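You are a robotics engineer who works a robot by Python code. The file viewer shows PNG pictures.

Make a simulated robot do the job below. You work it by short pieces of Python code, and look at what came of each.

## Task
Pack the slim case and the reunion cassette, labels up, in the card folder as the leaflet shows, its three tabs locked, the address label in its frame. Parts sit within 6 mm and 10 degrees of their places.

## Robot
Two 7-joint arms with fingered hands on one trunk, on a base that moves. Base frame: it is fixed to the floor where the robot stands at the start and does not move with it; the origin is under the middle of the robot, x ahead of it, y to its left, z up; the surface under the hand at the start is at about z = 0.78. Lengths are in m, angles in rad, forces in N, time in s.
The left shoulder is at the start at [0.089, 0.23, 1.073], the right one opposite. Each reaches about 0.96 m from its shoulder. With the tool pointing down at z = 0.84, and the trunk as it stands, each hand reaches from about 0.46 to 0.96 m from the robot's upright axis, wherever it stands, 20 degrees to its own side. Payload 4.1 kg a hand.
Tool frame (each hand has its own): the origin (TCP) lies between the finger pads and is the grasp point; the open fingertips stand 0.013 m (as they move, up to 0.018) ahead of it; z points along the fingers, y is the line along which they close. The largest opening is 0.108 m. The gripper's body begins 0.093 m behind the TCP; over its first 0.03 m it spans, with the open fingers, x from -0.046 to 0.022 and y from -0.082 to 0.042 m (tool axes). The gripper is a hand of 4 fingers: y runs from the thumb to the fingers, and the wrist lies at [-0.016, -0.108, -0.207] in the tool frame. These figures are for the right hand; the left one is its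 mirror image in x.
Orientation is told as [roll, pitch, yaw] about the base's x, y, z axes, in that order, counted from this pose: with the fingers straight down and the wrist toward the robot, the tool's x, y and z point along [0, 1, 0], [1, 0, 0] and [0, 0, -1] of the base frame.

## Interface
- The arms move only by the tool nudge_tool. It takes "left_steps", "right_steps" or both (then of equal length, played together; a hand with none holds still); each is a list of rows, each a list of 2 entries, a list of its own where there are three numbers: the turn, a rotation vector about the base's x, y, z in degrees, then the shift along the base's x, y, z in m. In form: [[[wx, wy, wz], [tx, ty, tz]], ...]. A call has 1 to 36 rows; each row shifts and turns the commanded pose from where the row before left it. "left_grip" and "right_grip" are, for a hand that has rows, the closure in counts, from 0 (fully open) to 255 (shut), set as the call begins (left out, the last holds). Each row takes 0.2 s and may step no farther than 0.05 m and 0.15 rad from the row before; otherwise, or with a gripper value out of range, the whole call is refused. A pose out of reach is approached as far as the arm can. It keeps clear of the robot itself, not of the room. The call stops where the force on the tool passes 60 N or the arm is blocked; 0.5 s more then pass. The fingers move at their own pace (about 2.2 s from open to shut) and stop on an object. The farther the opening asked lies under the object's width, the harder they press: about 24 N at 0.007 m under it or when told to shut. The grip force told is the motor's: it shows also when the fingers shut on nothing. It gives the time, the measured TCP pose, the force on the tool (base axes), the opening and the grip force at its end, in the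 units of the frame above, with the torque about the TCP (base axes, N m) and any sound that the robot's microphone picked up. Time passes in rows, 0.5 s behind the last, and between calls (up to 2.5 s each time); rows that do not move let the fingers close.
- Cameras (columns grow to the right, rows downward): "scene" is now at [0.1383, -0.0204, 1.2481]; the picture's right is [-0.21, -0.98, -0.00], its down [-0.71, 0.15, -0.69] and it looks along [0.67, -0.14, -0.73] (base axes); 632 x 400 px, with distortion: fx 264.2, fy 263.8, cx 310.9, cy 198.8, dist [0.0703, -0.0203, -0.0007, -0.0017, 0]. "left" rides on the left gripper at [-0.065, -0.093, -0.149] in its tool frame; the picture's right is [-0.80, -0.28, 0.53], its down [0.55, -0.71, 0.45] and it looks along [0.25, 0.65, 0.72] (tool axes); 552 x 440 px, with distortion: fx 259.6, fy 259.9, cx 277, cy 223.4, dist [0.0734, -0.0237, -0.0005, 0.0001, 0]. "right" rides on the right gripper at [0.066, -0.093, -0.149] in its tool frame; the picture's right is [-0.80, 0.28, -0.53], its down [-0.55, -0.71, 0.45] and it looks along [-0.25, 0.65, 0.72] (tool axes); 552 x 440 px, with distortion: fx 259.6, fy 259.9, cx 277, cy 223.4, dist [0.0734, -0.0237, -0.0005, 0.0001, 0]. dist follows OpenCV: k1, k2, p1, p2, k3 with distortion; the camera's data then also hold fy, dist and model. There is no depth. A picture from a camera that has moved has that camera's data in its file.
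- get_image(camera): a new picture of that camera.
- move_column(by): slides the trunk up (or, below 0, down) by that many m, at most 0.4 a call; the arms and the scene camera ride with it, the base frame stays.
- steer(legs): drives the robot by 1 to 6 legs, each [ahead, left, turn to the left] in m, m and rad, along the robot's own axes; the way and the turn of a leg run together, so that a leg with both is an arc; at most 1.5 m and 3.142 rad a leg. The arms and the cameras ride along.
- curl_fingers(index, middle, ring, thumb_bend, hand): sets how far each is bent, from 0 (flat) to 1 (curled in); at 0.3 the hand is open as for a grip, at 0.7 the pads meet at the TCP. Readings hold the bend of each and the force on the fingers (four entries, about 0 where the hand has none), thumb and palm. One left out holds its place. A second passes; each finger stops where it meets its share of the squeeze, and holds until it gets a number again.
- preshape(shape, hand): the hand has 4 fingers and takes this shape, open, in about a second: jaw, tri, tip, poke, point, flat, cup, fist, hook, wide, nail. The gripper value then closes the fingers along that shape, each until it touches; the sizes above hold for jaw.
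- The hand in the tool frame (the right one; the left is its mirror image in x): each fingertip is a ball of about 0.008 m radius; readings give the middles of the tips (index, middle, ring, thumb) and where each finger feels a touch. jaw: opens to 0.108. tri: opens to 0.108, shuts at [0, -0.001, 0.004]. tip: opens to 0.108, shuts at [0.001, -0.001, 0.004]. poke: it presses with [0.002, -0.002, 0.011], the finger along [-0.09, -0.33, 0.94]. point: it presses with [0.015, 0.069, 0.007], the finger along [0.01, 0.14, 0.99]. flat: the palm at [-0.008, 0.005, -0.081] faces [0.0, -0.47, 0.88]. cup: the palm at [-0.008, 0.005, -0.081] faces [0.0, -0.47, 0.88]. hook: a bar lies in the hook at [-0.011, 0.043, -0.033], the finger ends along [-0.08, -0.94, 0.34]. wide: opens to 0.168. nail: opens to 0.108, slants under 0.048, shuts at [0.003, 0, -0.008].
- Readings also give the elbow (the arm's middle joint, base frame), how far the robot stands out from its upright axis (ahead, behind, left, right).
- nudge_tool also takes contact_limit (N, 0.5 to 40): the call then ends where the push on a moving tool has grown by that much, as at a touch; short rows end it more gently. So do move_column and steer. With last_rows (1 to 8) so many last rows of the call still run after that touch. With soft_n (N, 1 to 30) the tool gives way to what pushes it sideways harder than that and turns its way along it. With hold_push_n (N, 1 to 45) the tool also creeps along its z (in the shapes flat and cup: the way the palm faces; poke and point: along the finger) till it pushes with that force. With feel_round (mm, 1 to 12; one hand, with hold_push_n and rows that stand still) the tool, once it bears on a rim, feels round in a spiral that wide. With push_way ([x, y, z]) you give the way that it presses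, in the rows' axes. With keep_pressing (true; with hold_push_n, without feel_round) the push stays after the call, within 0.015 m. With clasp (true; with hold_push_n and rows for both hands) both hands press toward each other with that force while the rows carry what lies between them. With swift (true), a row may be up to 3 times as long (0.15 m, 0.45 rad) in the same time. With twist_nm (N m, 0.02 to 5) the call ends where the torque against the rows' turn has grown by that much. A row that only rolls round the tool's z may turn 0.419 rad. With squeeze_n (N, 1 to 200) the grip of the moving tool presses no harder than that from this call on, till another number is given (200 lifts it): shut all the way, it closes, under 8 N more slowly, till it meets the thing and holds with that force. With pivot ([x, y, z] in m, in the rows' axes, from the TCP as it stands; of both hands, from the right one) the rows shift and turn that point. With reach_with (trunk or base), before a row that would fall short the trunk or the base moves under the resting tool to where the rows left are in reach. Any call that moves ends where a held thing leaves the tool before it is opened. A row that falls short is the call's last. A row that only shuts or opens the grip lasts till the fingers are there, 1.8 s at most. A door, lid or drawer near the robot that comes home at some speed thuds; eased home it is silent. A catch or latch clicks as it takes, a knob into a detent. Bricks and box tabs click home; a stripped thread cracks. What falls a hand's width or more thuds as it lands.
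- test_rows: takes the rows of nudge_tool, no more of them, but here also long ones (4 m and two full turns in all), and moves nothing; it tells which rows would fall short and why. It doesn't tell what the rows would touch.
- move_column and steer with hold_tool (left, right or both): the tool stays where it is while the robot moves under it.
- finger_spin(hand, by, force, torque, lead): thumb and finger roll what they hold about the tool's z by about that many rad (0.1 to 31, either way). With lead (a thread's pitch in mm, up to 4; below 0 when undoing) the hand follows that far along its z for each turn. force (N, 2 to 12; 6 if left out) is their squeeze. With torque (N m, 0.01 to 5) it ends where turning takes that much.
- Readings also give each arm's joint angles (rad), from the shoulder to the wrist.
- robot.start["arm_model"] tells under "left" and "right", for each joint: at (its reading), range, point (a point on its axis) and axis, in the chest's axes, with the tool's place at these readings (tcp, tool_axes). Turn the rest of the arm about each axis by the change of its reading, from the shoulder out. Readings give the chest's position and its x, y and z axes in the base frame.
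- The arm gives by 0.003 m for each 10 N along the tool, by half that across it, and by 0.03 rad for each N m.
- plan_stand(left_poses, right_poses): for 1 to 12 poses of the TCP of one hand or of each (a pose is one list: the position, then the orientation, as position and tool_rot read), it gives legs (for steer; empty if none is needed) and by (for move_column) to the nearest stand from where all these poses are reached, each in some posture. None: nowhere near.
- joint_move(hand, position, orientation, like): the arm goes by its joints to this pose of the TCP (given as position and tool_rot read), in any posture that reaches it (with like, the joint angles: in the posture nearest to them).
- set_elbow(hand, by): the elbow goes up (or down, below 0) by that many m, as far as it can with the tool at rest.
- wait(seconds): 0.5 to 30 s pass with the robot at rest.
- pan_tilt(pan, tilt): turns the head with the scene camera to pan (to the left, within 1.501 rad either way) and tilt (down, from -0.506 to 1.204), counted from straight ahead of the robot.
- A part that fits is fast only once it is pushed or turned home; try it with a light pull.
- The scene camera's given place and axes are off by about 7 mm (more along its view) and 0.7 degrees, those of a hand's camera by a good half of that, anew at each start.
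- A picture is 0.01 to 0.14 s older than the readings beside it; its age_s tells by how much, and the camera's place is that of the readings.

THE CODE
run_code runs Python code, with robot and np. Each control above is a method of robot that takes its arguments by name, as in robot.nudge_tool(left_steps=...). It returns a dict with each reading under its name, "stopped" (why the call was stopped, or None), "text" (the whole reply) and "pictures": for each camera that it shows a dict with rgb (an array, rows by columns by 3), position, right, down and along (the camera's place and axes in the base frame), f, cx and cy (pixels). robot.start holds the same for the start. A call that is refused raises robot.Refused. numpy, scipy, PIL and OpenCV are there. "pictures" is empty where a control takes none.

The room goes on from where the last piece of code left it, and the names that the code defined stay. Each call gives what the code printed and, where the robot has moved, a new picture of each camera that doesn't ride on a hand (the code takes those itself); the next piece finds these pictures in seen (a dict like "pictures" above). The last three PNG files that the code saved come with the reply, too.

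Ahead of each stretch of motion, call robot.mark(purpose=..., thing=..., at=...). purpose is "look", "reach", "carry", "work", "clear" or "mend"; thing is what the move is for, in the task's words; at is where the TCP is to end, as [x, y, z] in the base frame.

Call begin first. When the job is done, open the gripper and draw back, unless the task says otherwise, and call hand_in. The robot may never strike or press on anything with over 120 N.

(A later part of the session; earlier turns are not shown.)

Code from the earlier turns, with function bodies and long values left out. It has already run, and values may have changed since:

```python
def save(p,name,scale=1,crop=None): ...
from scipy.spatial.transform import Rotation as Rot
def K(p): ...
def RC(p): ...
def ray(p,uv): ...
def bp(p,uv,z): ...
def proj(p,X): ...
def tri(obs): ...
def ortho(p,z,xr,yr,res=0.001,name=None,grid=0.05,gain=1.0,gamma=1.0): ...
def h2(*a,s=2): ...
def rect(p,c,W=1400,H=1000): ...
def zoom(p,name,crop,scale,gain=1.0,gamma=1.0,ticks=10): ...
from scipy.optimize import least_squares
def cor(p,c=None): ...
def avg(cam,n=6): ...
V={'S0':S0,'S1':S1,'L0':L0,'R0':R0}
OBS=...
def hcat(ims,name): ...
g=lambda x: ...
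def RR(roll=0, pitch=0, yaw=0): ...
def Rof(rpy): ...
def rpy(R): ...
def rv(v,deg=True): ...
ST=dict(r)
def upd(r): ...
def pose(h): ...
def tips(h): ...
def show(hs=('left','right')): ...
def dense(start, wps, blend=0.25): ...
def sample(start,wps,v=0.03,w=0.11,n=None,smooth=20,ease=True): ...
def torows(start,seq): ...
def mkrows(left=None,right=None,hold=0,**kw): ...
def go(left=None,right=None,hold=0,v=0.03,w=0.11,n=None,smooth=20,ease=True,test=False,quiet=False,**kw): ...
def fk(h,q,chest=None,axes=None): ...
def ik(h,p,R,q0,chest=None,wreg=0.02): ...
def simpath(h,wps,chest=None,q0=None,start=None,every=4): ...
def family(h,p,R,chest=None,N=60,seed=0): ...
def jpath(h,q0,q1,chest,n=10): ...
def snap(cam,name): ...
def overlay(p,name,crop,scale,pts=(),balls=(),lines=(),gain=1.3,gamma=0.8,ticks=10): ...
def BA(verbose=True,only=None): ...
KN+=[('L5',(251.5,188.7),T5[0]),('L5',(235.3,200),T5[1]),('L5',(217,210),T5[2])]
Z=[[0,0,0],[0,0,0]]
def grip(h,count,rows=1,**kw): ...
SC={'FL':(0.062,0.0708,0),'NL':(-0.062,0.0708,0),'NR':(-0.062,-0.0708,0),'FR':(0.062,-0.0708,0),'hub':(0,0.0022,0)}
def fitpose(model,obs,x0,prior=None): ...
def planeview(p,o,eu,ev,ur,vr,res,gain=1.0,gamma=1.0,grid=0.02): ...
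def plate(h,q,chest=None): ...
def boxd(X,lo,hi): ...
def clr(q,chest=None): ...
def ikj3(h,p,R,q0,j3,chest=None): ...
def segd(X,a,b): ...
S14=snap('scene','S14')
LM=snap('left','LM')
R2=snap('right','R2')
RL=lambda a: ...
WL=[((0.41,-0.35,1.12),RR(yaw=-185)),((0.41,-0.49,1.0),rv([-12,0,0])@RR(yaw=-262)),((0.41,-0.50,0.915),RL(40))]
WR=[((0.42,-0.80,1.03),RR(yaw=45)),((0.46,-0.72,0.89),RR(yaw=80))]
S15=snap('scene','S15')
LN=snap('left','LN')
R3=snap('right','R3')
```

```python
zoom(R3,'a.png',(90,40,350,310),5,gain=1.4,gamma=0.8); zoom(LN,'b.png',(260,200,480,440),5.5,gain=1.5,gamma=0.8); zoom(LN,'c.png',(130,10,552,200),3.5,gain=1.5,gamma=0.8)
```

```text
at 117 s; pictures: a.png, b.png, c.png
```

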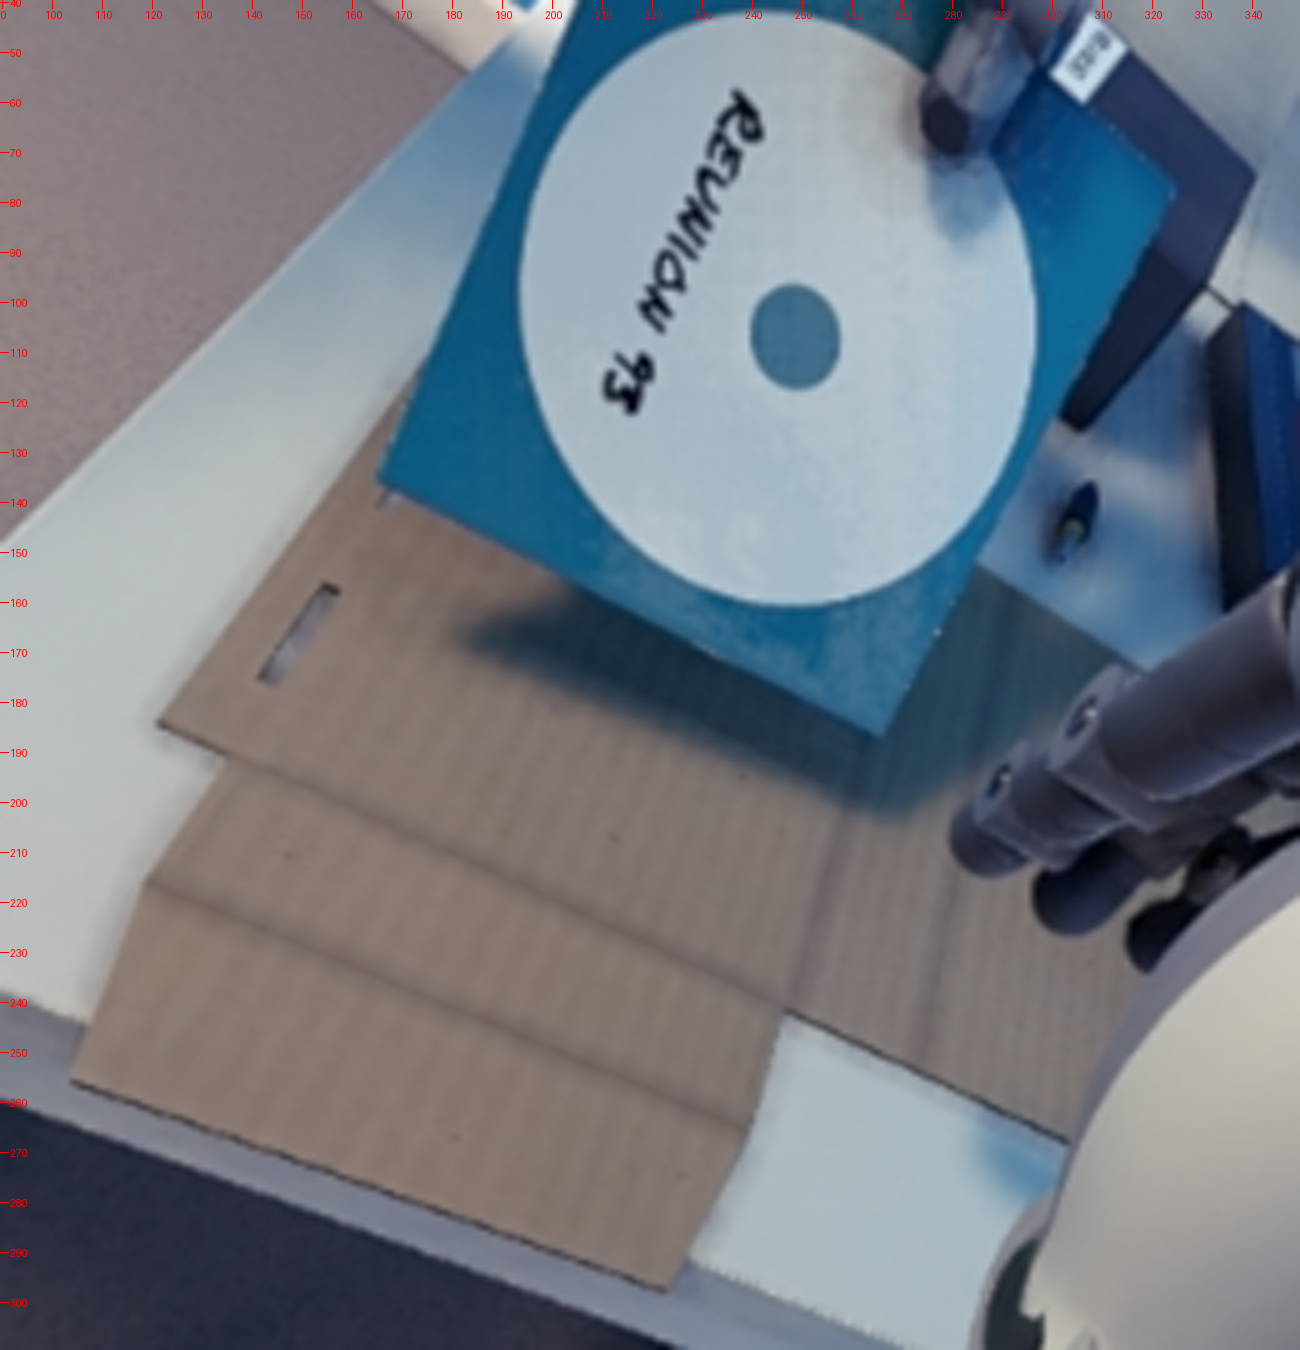

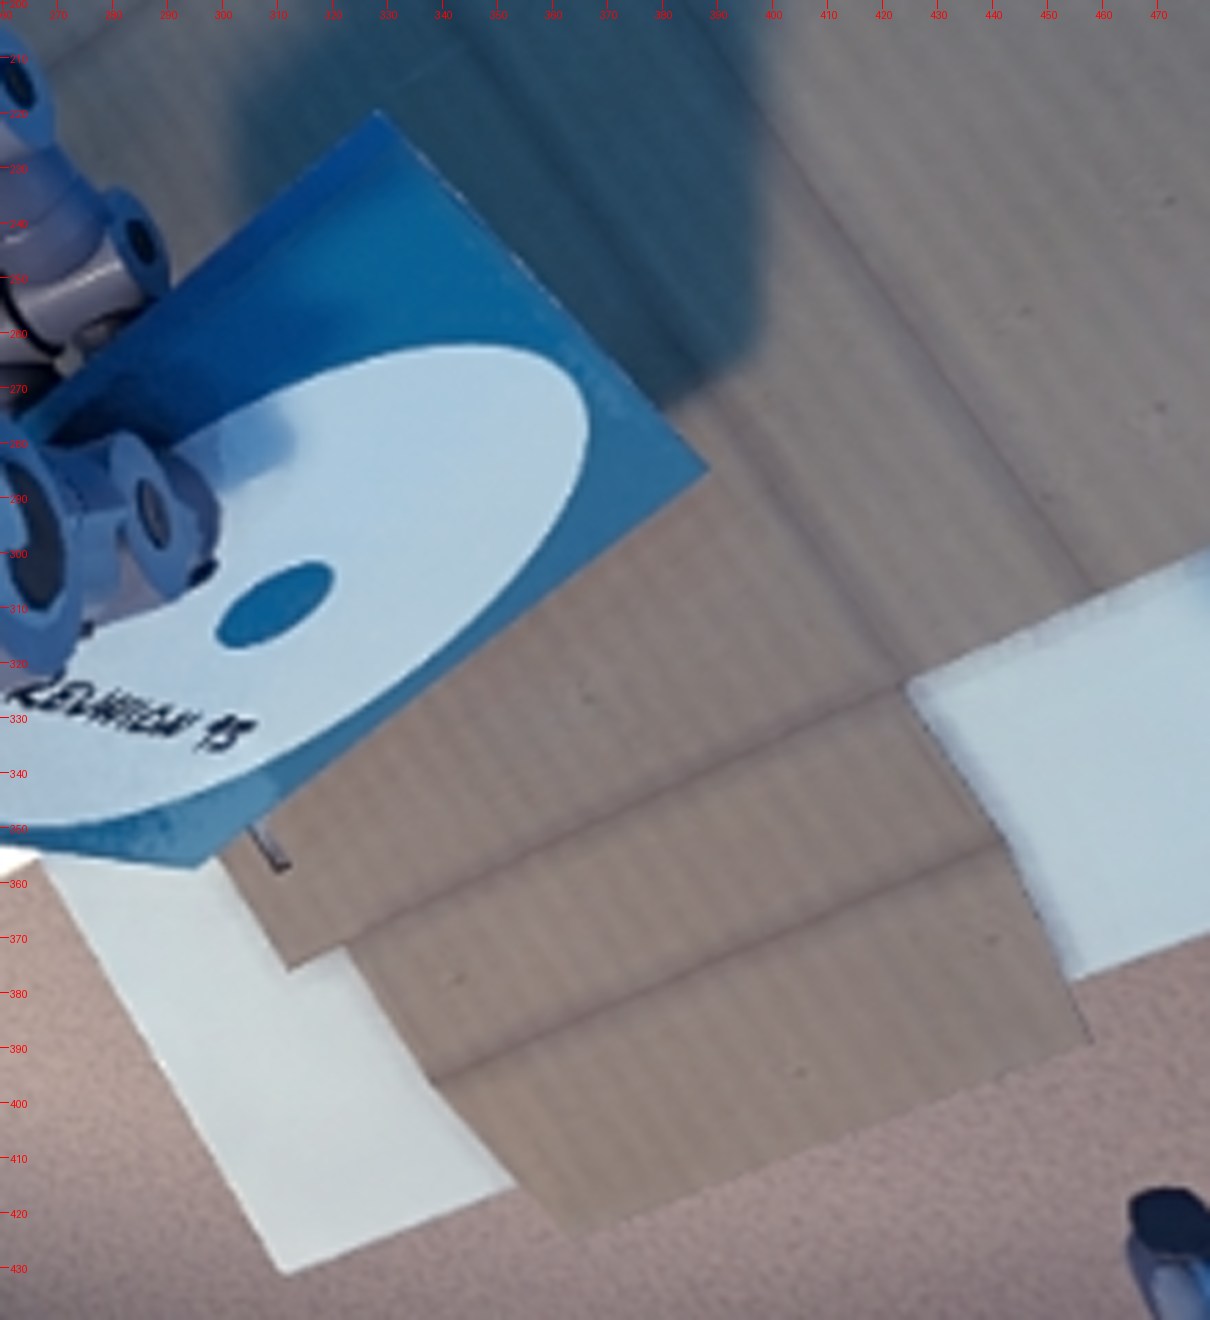

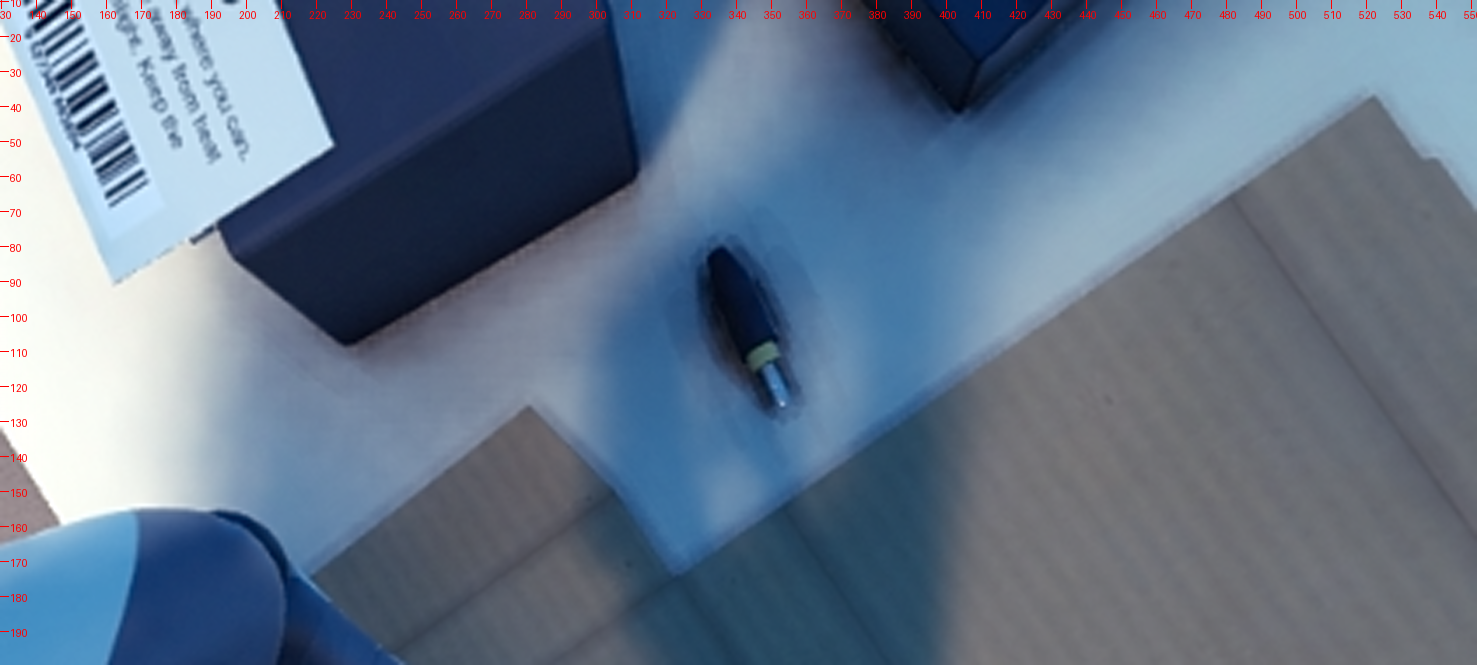

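```python
OBS.update({
'n_lipR':{'R3':(121,183.7),'LN':(312,376.3),'S15':(362.7,261.7)},
'n_inNR':{'R3':(135,191),'LN':(322.7,371.7)},
'n_inFR':{'R3':(246.3,241.7),'LN':(424.2,323.8),'S15':(359.5,215)},
'n_crNR':{'R3':(118.7,215.8),'LN':(338.3,396.3)},
'n_crFR':{'R3':(239.3,265.7),'LN':(442.3,352.5)},
'n_rflN':{'R3':(103.7,255.3),'LN':(364.5,424),'S15':(391.5,256)},
'n_rflF':{'R3':(222.8,297.3),'LN':(458.3,389),'S15':(386.3,219.2)},
'n_tabNR':{'R3':(25.3,212),'LN':(311.5,431),'S15':(388.5,280)},
'n_flapFL':{'LN':(280.7,125.3),'S15':(266,212.3)},
'n_fFL':{'LN':(522,36.7),'S15':(299.7,162.3)},
'n_alabFR':{'LN':(225,51),'S15':(241,195),'R3':(307,60)},
'n_pFL':{'R3':(164.7,135.3),'LN':(295,357.3),'S15':(345,247)},
'n_pNL':{'R3':(266,186.7),'LN':(388.3,284.3),'S15':(338,208)},
'n_pNR':{'R3':(324.3,77.5),'LN':(330.3,222.7)},
'n_phub':{'R3':(248.6,106.8),'LN':(309.5,309.5),'S15':(325.6,214.3)},
'n_spot1':{'R3':(147.5,210.5),'LN':(343,377.5)},'n_spot2':{'R3':(180.5,266.8),'LN':(405,394.3)},'n_spot3':{'R3':(212.3,206.7),'LN':(366.5,326.5)},
})
TR=tips('right'); KN+=[('R3',(287.5,206.7),TR[0]),('R3',(304,218),TR[1])]
P=BA(only=[k for k in OBS if k.startswith('n_')]+['flapFL','fFL','alabFR','fin','flapNL'])
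```

```text
{'scene': array([ 0.0035,  0.0013, -0.0079, -0.0054,  0.0025,  0.0134]), 'left': array([ 0.0009, -0.0024,  0.0014,  0.0022, -0.0079,  0.0008]), 'right': array([-0.0024,  0.0048,  0.0005, -0.0042, -0.0007, -0.0059])} cost 71.3129391410907
n_lipR [ 0.3285 -0.6362  0.782 ] {'R3': [-0.2, -0.3], 'LN': [0.5, -0.2], 'S15': [0.1, -0.0]}
n_inNR [ 0.3424 -0.6372  0.7814] {'R3': [0.0, 0.1], 'LN': [-0.1, 0.0]}
n_inFR [ 0.472  -0.6382  0.7809] {'R3': [0.5, 0.1], 'LN': [-0.4, -0.0], 'S15': [0.6, 0.3]}
n_crNR [ 0.3424 -0.6699  0.7817] {'R3': [-0.0, -0.0], 'LN': [0.1, -0.0]}
n_crFR [ 0.4702 -0.672   0.782 ] {'R3': [0.2, 0.1], 'LN': [-0.2, 0.0]}
n_rflN [ 0.3498 -0.7098  0.7812] {'R3': [0.3, 0.4], 'LN': [-0.8, 0.2], 'S15': [0.1, -0.3]}
n_rflF [ 0.4617 -0.7117  0.7822] {'R3': [0.4, 0.1], 'LN': [-0.4, 0.0], 'S15': [0.6, 0.0]}
n_tabNR [ 0.2862 -0.6953  0.7788] {'R3': [-0.0, -0.3], 'LN': [0.4, -0.2], 'S15': [0.4, 0.2]}
n_flapFL [ 0.4675 -0.3677  0.7818] {'LN': [0.0, 0.0], 'S15': [-0.1, -0.0]}
n_fFL [ 0.6841 -0.4455  0.7792] {'LN': [0.1, 0.1], 'S15': [-0.3, 0.0]}
n_alabFR [ 0.4659 -0.3178  0.8649] {'LN': [-0.5, -0.3], 'S15': [1.6, -1.6], 'R3': [-1.1, 0.5]}
n_pFL [ 0.3438 -0.5888  0.8236] {'R3': [-0.1, -0.2], 'LN': [0.3, -0.1], 'S15': [0.1, 0.1]}
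n_pNL [ 0.467  -0.5724  0.8141] {'R3': [-0.0, -0.2], 'LN': [0.3, -0.0], 'S15': [-0.2, 0.7]}
n_pNR [ 0.4637 -0.4834  0.9224] {'R3': [-0.5, -0.4], 'LN': [0.3, -0.1]}
n_phub [ 0.4038 -0.5383  0.8725] {'R3': [-0.1, -0.2], 'LN': [0.2, -0.1], 'S15': [0.1, 0.1]}
n_spot1 [ 0.3609 -0.6528  0.7821] {'R3': [-0.1, -0.2], 'LN': [0.3, -0.1]}
n_spot2 [ 0.4112 -0.6966  0.782 ] {'R3': [-0.1, -0.1], 'LN': [0.1, -0.0]}
n_spot3 [ 0.4187 -0.6136  0.7821] {'R3': [-0.1, -0.1], 'LN': [0.1, -0.0]}
flapFL [ 0.4669 -0.3677  0.7823] {'R0': [0.4, 0.5], 'S0': [-0.2, -0.3], 'R1': [-0.6, -0.4]}
fFL [ 0.6788 -0.445   0.784 ] {'R0': [0.4, 0.6], 'S0': [0.1, 0.0], 'R1': [-0.5, -0.8]}
alabFR [ 0.4644 -0.3125  0.8596] {'R0': [-0.2, 0.2], 'S0': [-0.1, -0.2], 'R1': [0.3, -0.2]}
fin [ 0.4743 -0.4409  0.7832] {'R0': [-0.1, 1.0], 'S0': [-0.4, -0.6], 'R1': [0.1, -0.6]}
flapNL [ 0.3548 -0.3655  0.782 ] {'R0': [0.1, 1.0], 'S0': [-0.9, -0.6], 'R1': [-0.0, -0.6]}
known [[-0.5, -1.3], [-0.3, -0.9], [-0.6, -1.2], [1.5, -0.5], [1.5, 0.4], [2.0, 0.6], [-0.7, -0.1], [-0.9, 0.8]]
at 117 s; pictures: none, as the robot has not moved
```

```python
del OBS['n_alabFR']['R3']
R3,LN,S15=V['R3'],V['LN'],V['S15']
ZF=0.7817
print('slot',np.round(bp(R3,[(141,175),(144.3,176.7),(154.7,156),(157.7,157.7)],ZF),4))
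print('LN',np.round(bp(LN,[(323.3,173.7),(305,148.7),(352,155),(480,64),(459.7,307.7),(522,36.7),(424.2,323.8),(322.7,371.7)],ZF),4))
print('S14',np.round(bp(V['S14'],[(285,256.7),(362.7,261.7),(258.5,247),(357,164.8)],ZF),4))
c,Rc=fitpose(SC,[(v,k,OBS['n_p'+k][v]) for k in('FL','NL','NR','hub') for v in OBS['n_p'+k]]+[('LN','FR',(191.5,346.5))],np.r_[0.404,-0.538,0.872,Rot.from_matrix(rv([50,0,0])@rv([0,0,180])).as_rotvec()])
for k in SC: print(k,np.round(c+Rc@SC[k],4))
print('tips in case frame',np.round((tips('left')-c)@Rc,4))
p,Rn=pose('left'); cH,RH=Rn.T@(c-p),Rn.T@Rc; print(cH,RH)
```

```text
slot [[ 0.339  -0.616   0.7817]
 [ 0.3424 -0.6162  0.7817]
 [ 0.3399 -0.5837  0.7817]
 [ 0.3433 -0.5839  0.7817]]
LN [[ 0.4763 -0.4416  0.7817]
 [ 0.4752 -0.4062  0.7817]
 [ 0.5122 -0.4433  0.7817]
 [ 0.6468 -0.4437  0.7817]
 [ 0.5107 -0.6383  0.7817]
 [ 0.6824 -0.4456  0.7817]
 [ 0.4724 -0.638   0.7817]
 [ 0.3427 -0.6371  0.7817]]
S14 [[ 0.3306 -0.4393  0.7817]
 [ 0.3281 -0.6358  0.7817]
 [ 0.3546 -0.3667  0.7817]
 [ 0.6797 -0.6393  0.7817]]
pos [ 0.4038 -0.5366  0.8741] rpy [ -51.54   -4.99 -171.95] res [ 0.  -0.1  0.7  0.7  0.5 -0.1 -0.7 -0.3 -0.5 -0.  -0.3  1.   0.4 -1.6
  0.4  0.5 -0.  -0.3  0.1 -0.6 -0.1  0.1  0.8 -0.8]
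FL [ 0.3441 -0.5895  0.8243]
NL [ 0.4664 -0.5722  0.8135]
NR [ 0.4636 -0.4836  0.924 ]
FR [ 0.3413 -0.5009  0.9347]
hub [ 0.4039 -0.5379  0.8724]
tips in case frame [[-0.0193 -0.0519 -0.0093]
 [ 0.0008 -0.0514 -0.0099]
 [ 0.018  -0.0552 -0.0097]
 [-0.0087 -0.0531  0.0064]]
[ 0.00722376 -0.00275642  0.05643141] [[ 0.98596636 -0.01705082 -0.16607109]
 [-0.16577948  0.01729811 -0.98601112]
 [ 0.01968501  0.99970498  0.01422868]]
at 117 s; pictures: none, as the robot has not moved
```

```python
FC=np.array([0.408,-0.5391,ZF]); FYAW=-0.9; RF=rv([0,0,FYAW])
def hand_for_case(beta,dz=0,d=(0,0)):
    Rcase=RF@rv([beta,0,0])@rv([0,0,180]); piv=FC+RF@[d[0],-0.0708+d[1],dz]
    cc=piv-Rcase@[0,0.0708,-0.0052]; Rh=Rcase@RH.T
    return cc-Rh@cH,Rh,cc,Rcase
# finger joints of the closed left hand, from the head picture
p,Rn=pose('left')
for nm,uv in(('DIP',(299.5,213.5)),('PIP',(287,211)),('MCP',(270,199))):
    d=ray(S15,[uv])[0]; o=S15['position']; t=(0.036-(o-p)@Rn[:,0])/(d@Rn[:,0]); print(nm,np.round(Rn.T@(o+t*d-p),3))
ph,Rh,cc,Rcase=hand_for_case(22,0.004); print(ph,np.degrees(rpy(Rh)))
Rr=RR(yaw=20); TH=np.array([-0.0072,-0.0603,0.0018])
press=cc+Rcase@[0,0.058,0.0082]; pr=press-Rr@TH; print(pr)
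go(left=[(hand_for_case(35,0.015)[0],hand_for_case(35,0.015)[1]),(ph,Rh)],right=[(pr+[0,-0.03,0.06],RR(yaw=40)),(pr+[0,0,0.03],Rr)],v=0.02,w=0.1)
S16=snap('scene','S16'); LO=snap('left','LO'); R4=snap('right','R4')
FOL=lambda: [[FC+RF@[a,b,0] for a,b in[(-0.066,0.0983),(0.066,0.0983),(0.066,-0.0983),(-0.066,-0.0983),(-0.066,0.0983)]]]
p,Rn=pose('left'); c=p+Rn@cH; Rc=Rn@RH
ln=FOL()+[[c+Rc@SC[k] for k in('FL','NL','NR','FR','FL')]]
overlay(LO,'a.png',(150,100,552,440),3,lines=ln,ticks=20); overlay(R4,'b.png',(0,100,400,440),3,lines=ln,ticks=20)
```

```text
DIP [ 0.036  0.018 -0.01 ]
PIP [ 0.036  0.035 -0.033]
MCP [ 0.036  0.034 -0.086]
[ 0.41741032 -0.49332754  0.83596071] [-22.21982641  67.02769022  63.96428189]
[ 0.46119641 -0.57565428  0.80471923]
t 121.3 stopped None base [-0.1063, -0.5287, -0.007] chest [-0.1022, -0.5282, 1.1942]
left pos [0.4181, -0.493, 0.8321] rpy [-21.6  67.3  64.5] F [0.1, -0.3, -0.3] M [0.01, 0.0, -0.03] w 0.001 gf 13.5 jaw
   elbow [0.2756, -0.0527, 1.1323] q [1.11, 0.963, -1.522, 1.763, -1.518, 0.627, -0.826] ff [6.9, 3.0, 2.5, 0.0, 12.0, 0.0]
   tips [[0.4287, -0.4946, 0.824], [0.4086, -0.4945, 0.8233], [0.3912, -0.489, 0.8254], [0.4173, -0.4995, 0.8407]]
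right pos [0.4614, -0.5732, 0.8365] rpy [-0.1  0.2 20.6] F [0.0, -0.3, 0.0] M [0.01, 0.0, 0.0] w 0.1076 gf 0.1 jaw
   elbow [0.192, -0.8894, 0.906] q [0.567, 0.438, -0.862, 2.073, 0.291, -1.539, 0.808] ff [0.0, 0.1, 0.1, 0.1, 0.0, 0.0]
   tips [[0.5159, -0.5434, 0.8316], [0.5225, -0.5607, 0.8313], [0.5287, -0.5764, 0.8368], [0.4075, -0.6011, 0.8349]]
  >> left_touch: [[-0.0094, 0.0027, 0.0041], [0.0085, 0.0001, 0.004], [0.0272, -0.0034, 0.0007], [-0.0002, -0.0044, 0.0027]]
  >> left joints allow a turn about the tool's z of: [3.665, -6.283]
  >> right joints allow a turn about the tool's z of: [0.873, -4.189]
at 121 s; pictures: scene, a.png, b.png
```

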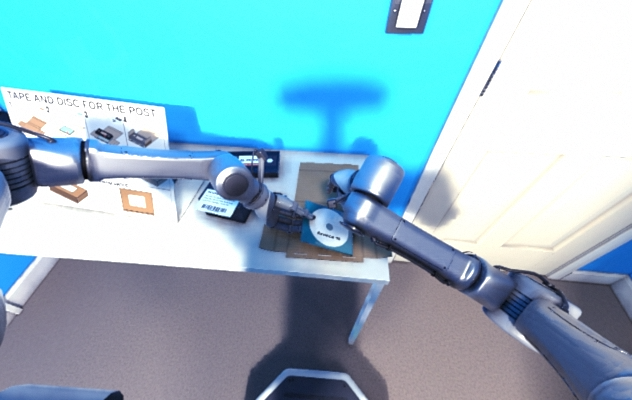

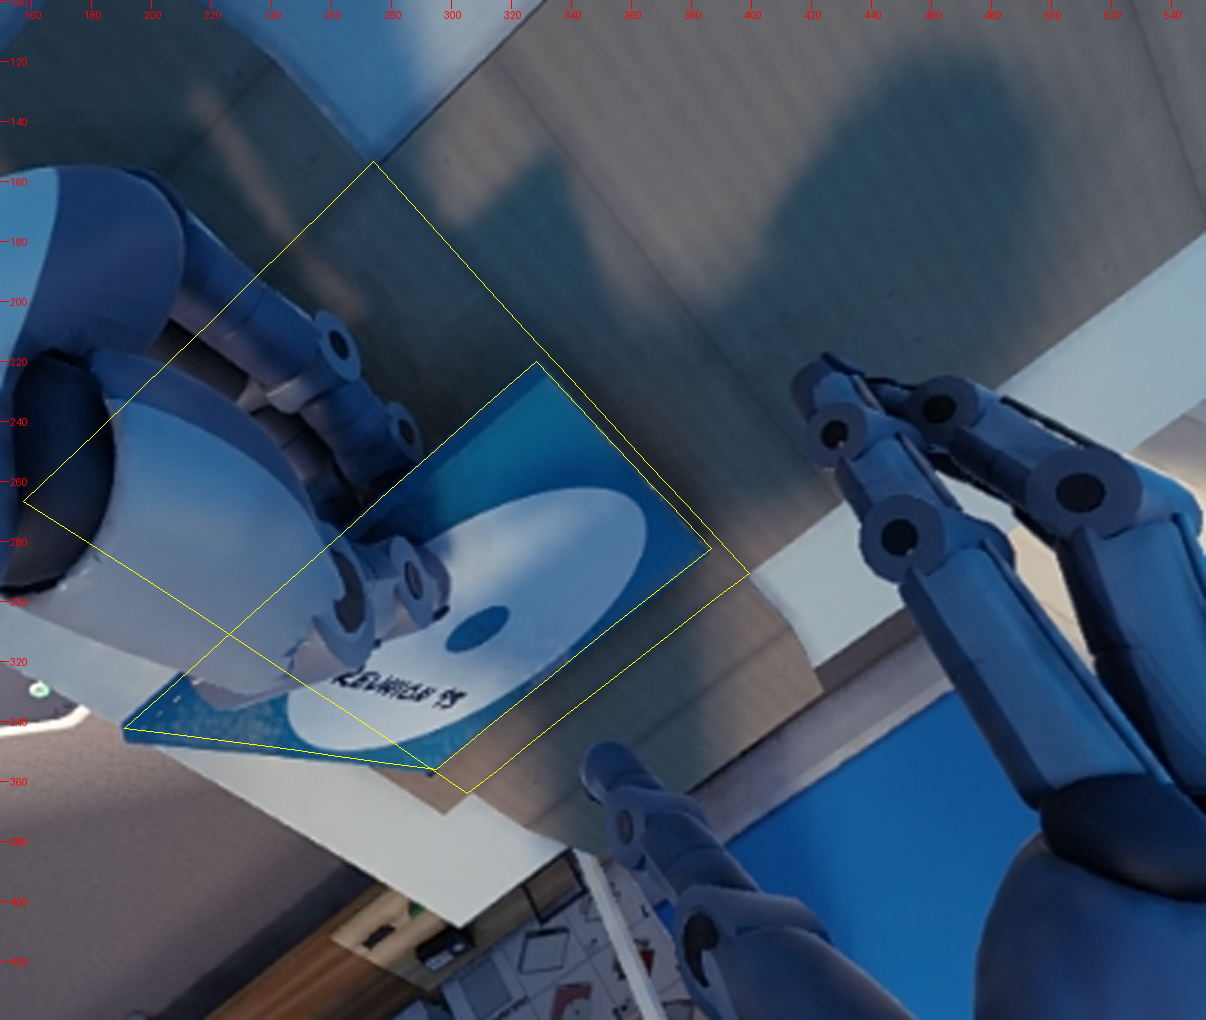

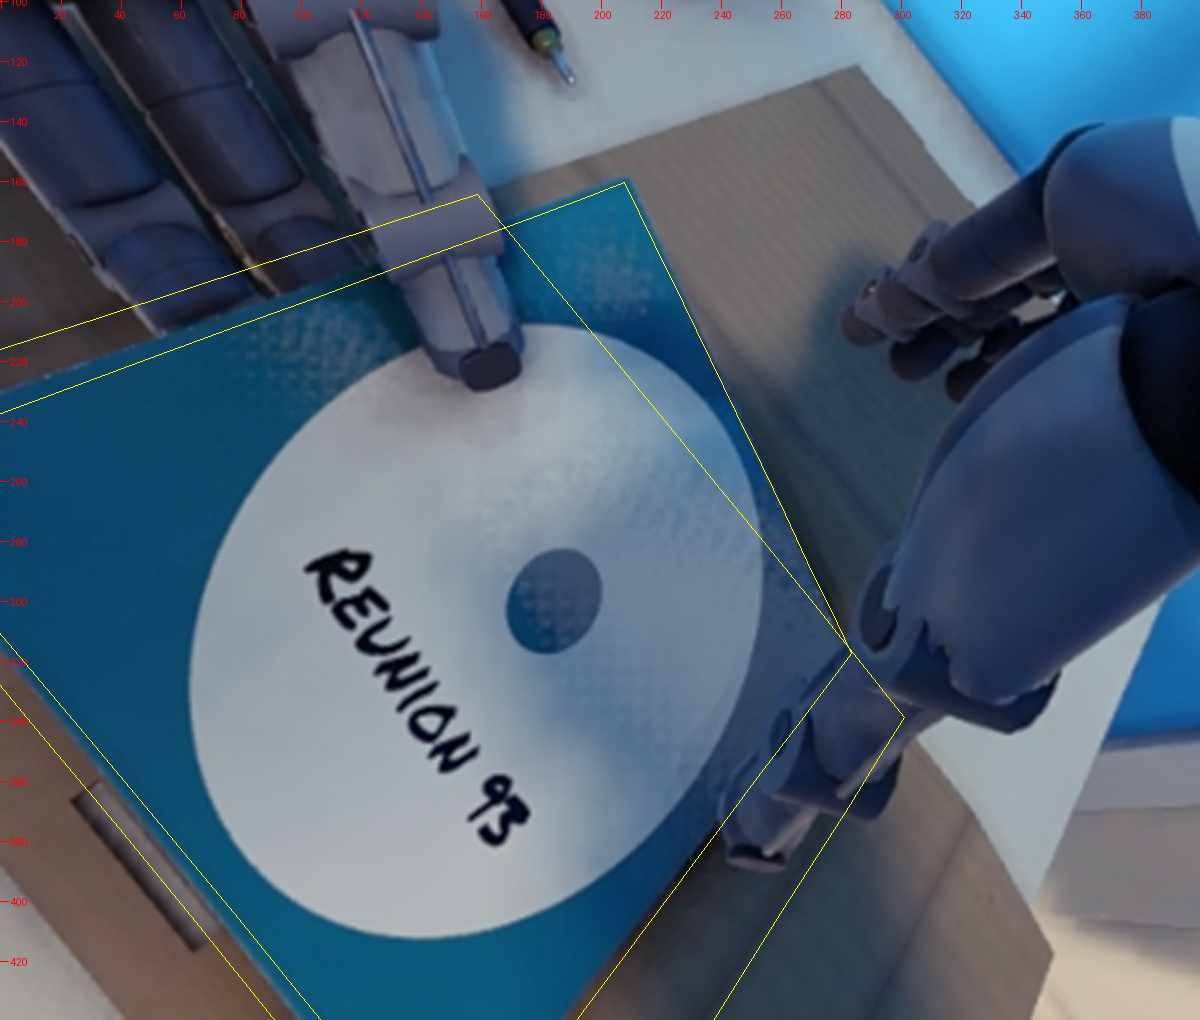

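```python
def fitpose2(model,obs,lines,x0,prior=None):
    def f(x):
        R=Rot.from_rotvec(x[3:]).as_matrix()
        r=[proj(V[v],x[:3]+R@np.array(model[k]))[0]-uv for v,k,uv in obs]
        for v,k1,k2,uv in lines:
            p=V[v]; A=x[:3]+R@np.array(model[k1])-p['position']; B=x[:3]+R@np.array(model[k2])-p['position']
            n=np.cross(A,B); n/=np.linalg.norm(n); r.append([p['f']*(ray(p,[uv])[0]@n)])
        if prior: r.append(np.atleast_1d(prior(x)))
        return np.concatenate(r)
    s=least_squares(f,np.array(x0,float),x_scale=0.01); R=Rot.from_rotvec(s.x[3:]).as_matrix()
    print('pos',np.round(s.x[:3],4),'rpy',np.round(Rot.from_matrix(R).as_euler('xyz',degrees=True),2),'res',np.round(s.fun,1))
    return s.x[:3],R
c,Rc=fitpose2(SC,[('R4','NR',(208.5,158.7)),('R4','hub',(183.8,299.7)),('LO','NR',(329.5,223)),('LO','FR',(190.5,346.5)),('LO','FL',(293.5,357)),('LO','NL',(386,284)),('LO','hub',(308.8,309))],[('R4','FL','FR',(0,315)),('R4','FL','FR',(98,439)),('R4','FR','NR',(0,230.5)),('R4','FL','NL',(189,438))],np.r_[c,Rot.from_matrix(Rc).as_rotvec()])
for k in SC: print(k,np.round(RF.T@(c+Rc@(np.array(SC[k])+[0,0,-0.0052])-FC),4))
print('slot',np.round((bp(R4,[(23,366.5),(32,360),(64.5,416.5),(72,410)],ZF)-FC)@RF,4))
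print('inFR',np.round((bp(LO,[(399,290.5),(306.5,364.5),(274,153)],ZF)-FC)@RF,4))
```

```text
pos [ 0.4074 -0.5451  0.8155] rpy [-22.88  -0.4  178.55] res [ 0.4 -0.6  1.8  0.8  0.2 -0.2 -1.7 -0.1 -0.7  0.3 -0.6 -0.4 -1.5 -0.5
  0.3 -0.8 -0.5 -0.8]
FL [-0.0634 -0.0686  0.0019]
NL [ 0.0606 -0.0698  0.001 ]
NR [0.0622 0.0606 0.0561]
FR [-0.0617  0.0618  0.0569]
hub [-0.0006 -0.006   0.0281]
slot [[-0.0683  0.0181  0.    ]
 [-0.0645  0.0183  0.    ]
 [-0.0681 -0.0146  0.    ]
 [-0.0648 -0.0145  0.    ]]
inFR [[ 0.0658 -0.0981  0.    ]
 [-0.0658 -0.0999  0.    ]
 [ 0.0663  0.0985  0.    ]]
at 121 s; pictures: none, as the robot has not moved
```

```python
p,Rn=pose('left')
go(left=[(p+[0.0016,-0.0016,-0.003],rv([0,0,0.4])@Rn)],n=2,quiet=True)
pr=(c+[0.0016,-0.0016,-0.002]+Rc@[0,0.058,0.008])-Rr@TH; print(pr)
robot.mark(purpose='work',thing='slim case',at=pr.tolist())
go(right=[(pr+[0,0,0.008],Rr)],v=0.012,quiet=True)
go(right=[(pr+[0,0,-0.005],Rr)],v=0.003,contact_limit=2,ease=False,quiet=True)
p,_=pose('right')
go(right=[(p+[0,0,-0.0005],Rr)],n=1,hold=2,hold_push_n=2.5,keep_pressing=True); show('left')
R5=snap('right','R5'); overlay(R5,'b.png',(0,100,400,440),3,lines=FOL()+[[FC+RF@(np.array(SC[k])+[0,0,0.0052]) for k in('FL','NL','NR','FR','FL')]],ticks=20)
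```

```text
[ 0.46161199 -0.5758546   0.8000875 ]
t 126.3 stopped None base [-0.1063, -0.5288, -0.007] chest [-0.1025, -0.5282, 1.1943]
right pos [0.4608, -0.5788, 0.7987] rpy [ 0.2  0.3 19.9] F [-0.3, -1.1, 2.0] M [-0.05, 0.14, 0.07] w 0.105 gf 0.1 jaw
   elbow [0.178, -0.8914, 0.8972] q [0.517, 0.436, -0.883, 2.012, 0.244, -1.452, 0.803] ff [0.0, 0.0, 0.0, 0.2, 2.4, 0.1]
   tips [[0.5156, -0.5496, 0.7938], [0.522, -0.5669, 0.7933], [0.5281, -0.5828, 0.7987], [0.4056, -0.6062, 0.7963]]
  >> left_mean force: [0.02, 0.73, -0.02]
  >> left_touch: [[-0.0091, 0.0037, 0.0045], [0.0092, 0.0002, 0.0039], [0.0267, -0.0031, 0.0009], [-0.0001, -0.0034, 0.0026]]
  >> right_mean force: [0.23, -0.78, 2.62]
  >> right_still pressing with: 2.5
  >> right_touch: [-, -, -, [-0.0047, -0.0615, 0.0078]]
  >> right joints allow a turn about the tool's z of: [1.222, -4.189]
t 126.3 stopped None base [-0.1063, -0.5288, -0.007] chest [-0.1025, -0.5282, 1.1943]
left pos [0.4198, -0.4953, 0.8299] rpy [-21.6  67.2  65.1] F [-0.4, 0.6, -0.7] M [-0.01, 0.0, -0.03] w 0.0016 gf 14.1 jaw
   elbow [0.2747, -0.0523, 1.1296] q [1.11, 0.958, -1.524, 1.761, -1.529, 0.621, -0.808] ff [7.1, 3.0, 2.9, 0.0, 12.4, 0.1]
   tips [[0.4304, -0.4968, 0.8218], [0.4103, -0.4969, 0.8211], [0.3929, -0.4916, 0.8232], [0.4192, -0.5011, 0.8378]]
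  >> left_mean force: [0.02, 0.73, -0.02]
  >> left_touch: [[-0.0091, 0.0037, 0.0045], [0.0092, 0.0002, 0.0039], [0.0267, -0.0031, 0.0009], [-0.0001, -0.0034, 0.0026]]
  >> right_mean force: [0.23, -0.78, 2.62]
  >> right_still pressing with: 2.5
  >> right_touch: [-, -, -, [-0.0047, -0.0615, 0.0078]]
  >> right joints allow a turn about the tool's z of: [1.222, -4.189]
at 126 s; pictures: scene, b.png
```

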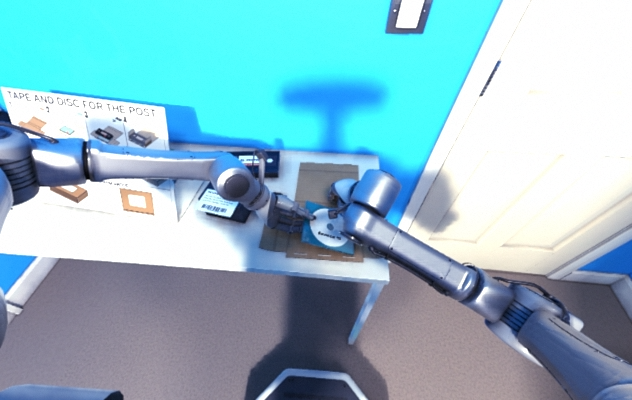

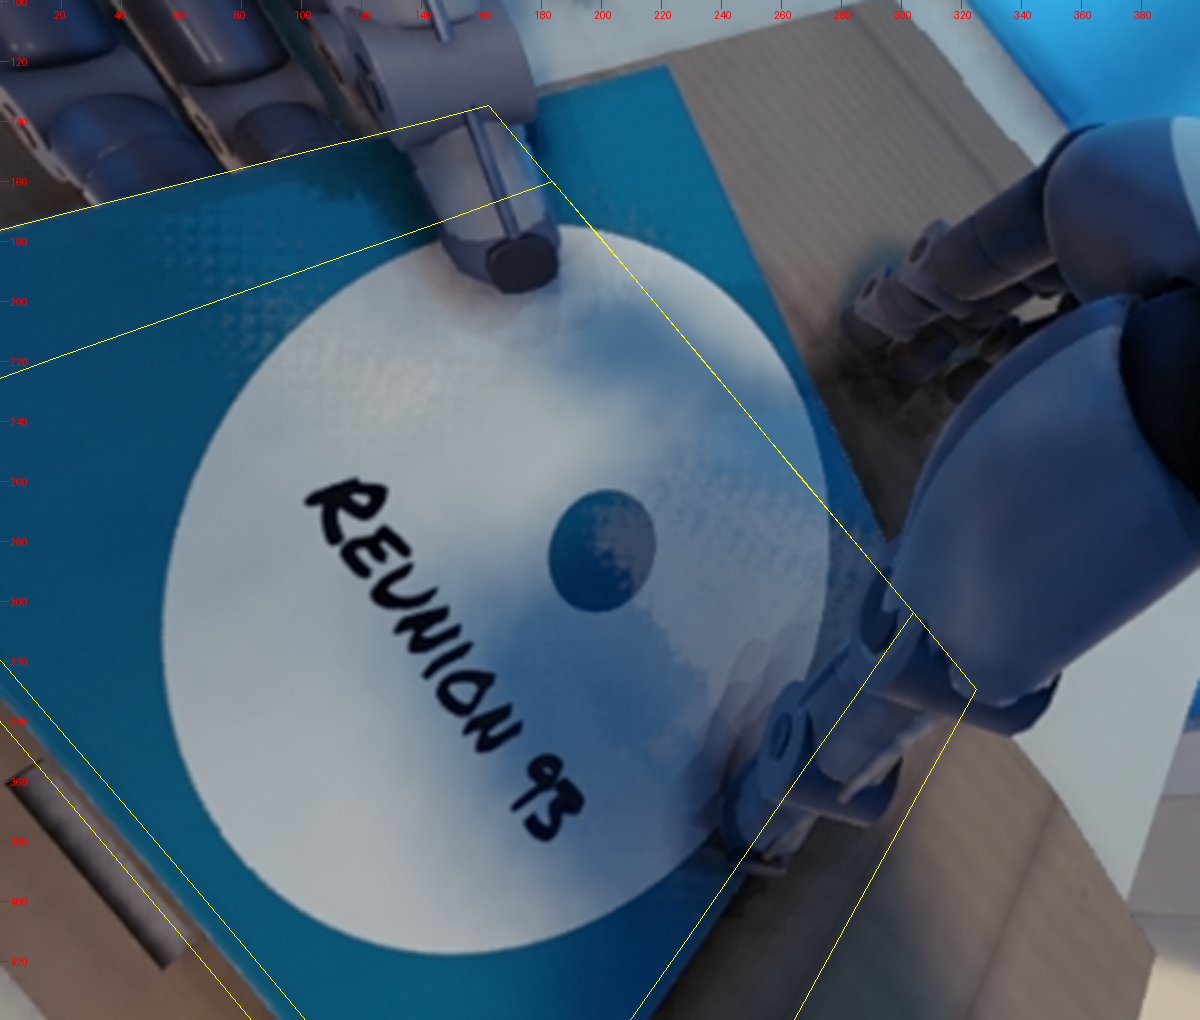

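```python
robot.mark(purpose='carry',thing='slim case',at=[0.42,-0.46,0.806])
r=upd(robot.nudge_tool(left_steps=[Z,Z],left_grip=200,squeeze_n=200)); show('left'); print(ST['left_fingertips'])
p,Rn=pose('left'); FT=np.array(ST['left_fingertips'][1]); t0=p+Rn@FT
Rb=rv([22,0,0])@Rn
W=[(np.array([t0[0],-0.484,0.7915])-Rb@FT,Rb),(np.array([t0[0],-0.452,0.7905])-Rb@FT,Rb)]
go(left=W,v=0.007,w=0.07,smooth=8); show('right')
R6=snap('right','R6'); overlay(R6,'b.png',(0,100,400,440),3,lines=FOL()+[[FC+RF@(np.array(SC[k])+[0,0,0.0052]) for k in('FL','NL','NR','FR','FL')]],ticks=20)
```

```text
t 128.2 stopped None base [-0.1063, -0.5288, -0.007] chest [-0.1025, -0.5282, 1.1943]
left pos [0.4198, -0.4953, 0.83] rpy [-21.5  67.2  65.1] F [0.5, 1.1, -0.2] M [-0.01, 0.02, 0.01] w 0.0242 gf 0.0 jaw
   elbow [0.2747, -0.0523, 1.1296] q [1.11, 0.958, -1.524, 1.759, -1.529, 0.621, -0.808] ff [0.6, 0.1, 0.0, 0.0, 0.1, 0.1]
   tips [[0.4306, -0.4938, 0.811], [0.4137, -0.4917, 0.8087], [0.3954, -0.487, 0.8069], [0.4153, -0.5047, 0.8466]]
  >> left_mean force: [0.1, 0.6, -0.4]
  >> left_touch: [[-0.0093, 0.0131, 0.0046], -, -, -]
  >> right_mean force: [-0.54, -0.89, 1.93]
  >> right_still pressing with: 2.5
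  >> right_touch: [-, -, -, [-0.0043, -0.0606, 0.0091]]
  >> left joints allow a turn about the tool's z of: [3.665, -6.283]
[[-0.0078, 0.0198, 0.0052], [0.0094, 0.0199, 0.0045], [0.0281, 0.0202, 0.0013], [0.0013, -0.0194, 0.0029]]
t 131.1 stopped None base [-0.1063, -0.5288, -0.007] chest [-0.1026, -0.5287, 1.1943]
left pos [0.4172, -0.4643, 0.8112] rpy [-8.5 46.4 76.3] F [1.0, -1.7, 3.8] M [0.07, 0.02, 0.06] w 0.0241 gf 0.1 jaw
   elbow [0.3144, -0.0977, 1.1775] q [1.311, 0.881, -1.646, 1.785, -1.742, 0.929, -0.49] ff [0.0, 4.2, 0.1, 0.0, 0.0, 0.0]
   tips [[0.4291, -0.4561, 0.7962], [0.4101, -0.4537, 0.7946], [0.3928, -0.448, 0.7928], [0.4127, -0.4793, 0.8231]]
  >> left_touch: [-, [0.0108, 0.0402, -0.0013], -, -]
  >> right_still pressing with: 2.5
  >> right_touch: [-, -, -, [-0.0072, -0.0601, 0.0097]]
  >> left joints allow a turn about the tool's z of: [3.84, -6.283]
t 131.1 stopped None base [-0.1063, -0.5288, -0.007] chest [-0.1026, -0.5287, 1.1943]
right pos [0.4616, -0.5778, 0.7974] rpy [ 0.2  0.  19.8] F [0.2, 0.3, 0.8] M [0.0, 0.04, 0.0] w 0.1028 gf 0.1 jaw
   elbow [0.1785, -0.8947, 0.8949] q [0.513, 0.435, -0.887, 2.009, 0.236, -1.443, 0.803] ff [0.0, 0.0, 0.0, 0.1, 0.7, 0.0]
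   tips [[0.5165, -0.5487, 0.7928], [0.5228, -0.5661, 0.7924], [0.5289, -0.582, 0.7978], [0.4068, -0.605, 0.7952]]
  >> left_touch: [-, [0.0108, 0.0402, -0.0013], -, -]
  >> right_still pressing with: 2.5
  >> right_touch: [-, -, -, [-0.0072, -0.0601, 0.0097]]
  >> left joints allow a turn about the tool's z of: [3.84, -6.283]
at 131 s; pictures: scene, b.png
```

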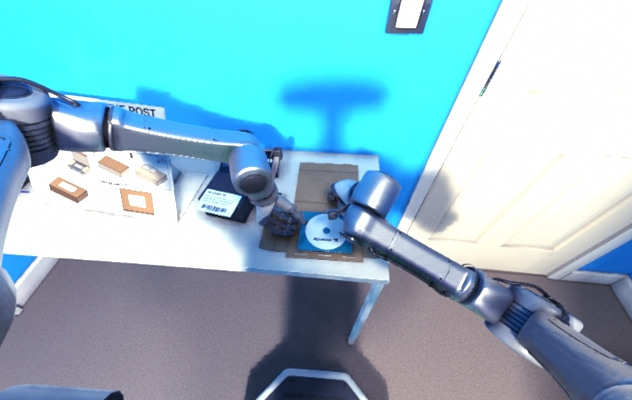

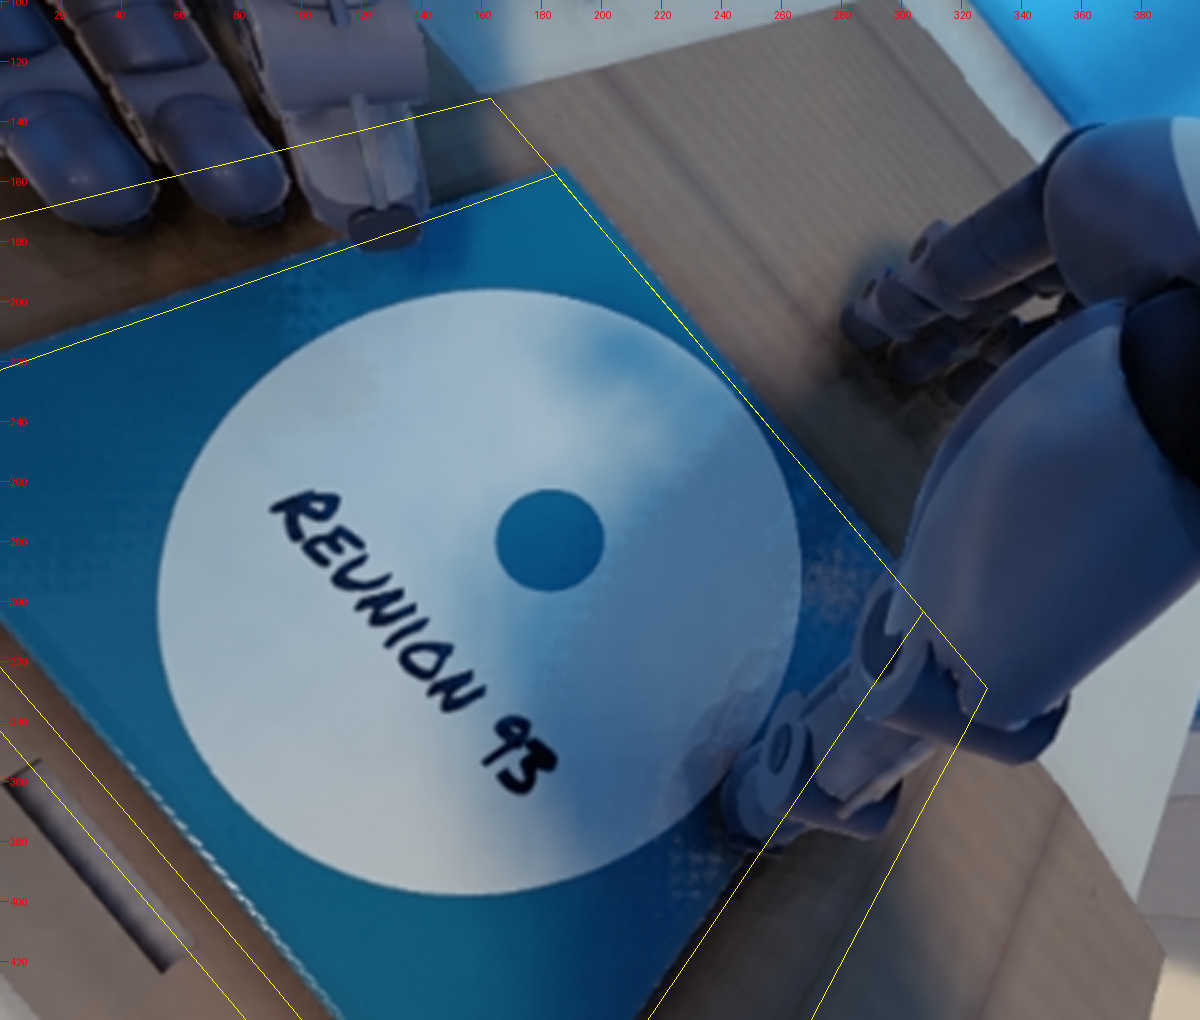

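```python
F_=lambda p,uv,z: np.round((bp(p,uv,z)-FC)@RF,4)[:,:2].tolist()
print('case',F_(R6,[(186.3,154.5),(0,215),(0,306.5),(113,439),(215,439),(297,287),(182.7,279.4)],ZF+0.0052))
print('slot',F_(R6,[(1,360.5),(13,352.5),(54,424),(64,415)],ZF),'fin',F_(R6,[(160,130.5),(197,121),(270,222)],ZF))
LP=snap('left','LP'); overlay(LP,'a.png',(200,100,552,440),3,lines=FOL()+[[FC+RF@(np.array(SC[k])+[0,0,0.0052]) for k in('FL','NL','NR','FR','FL')]],ticks=20,gain=1.8)
```

```text
case [[0.0651, 0.0728], [-0.0398, 0.0742], [-0.0591, 0.0367], [-0.0592, -0.0345], [-0.0331, -0.0704], [0.0644, -0.057], [0.0029, 0.0002]]
slot [[-0.0687, 0.0188], [-0.0648, 0.0188], [-0.0689, -0.0141], [-0.0654, -0.014]] fin [[0.0649, 0.1004], [0.1017, 0.1007], [0.0911, -0.0059]]
at 131 s; pictures: a.png
```

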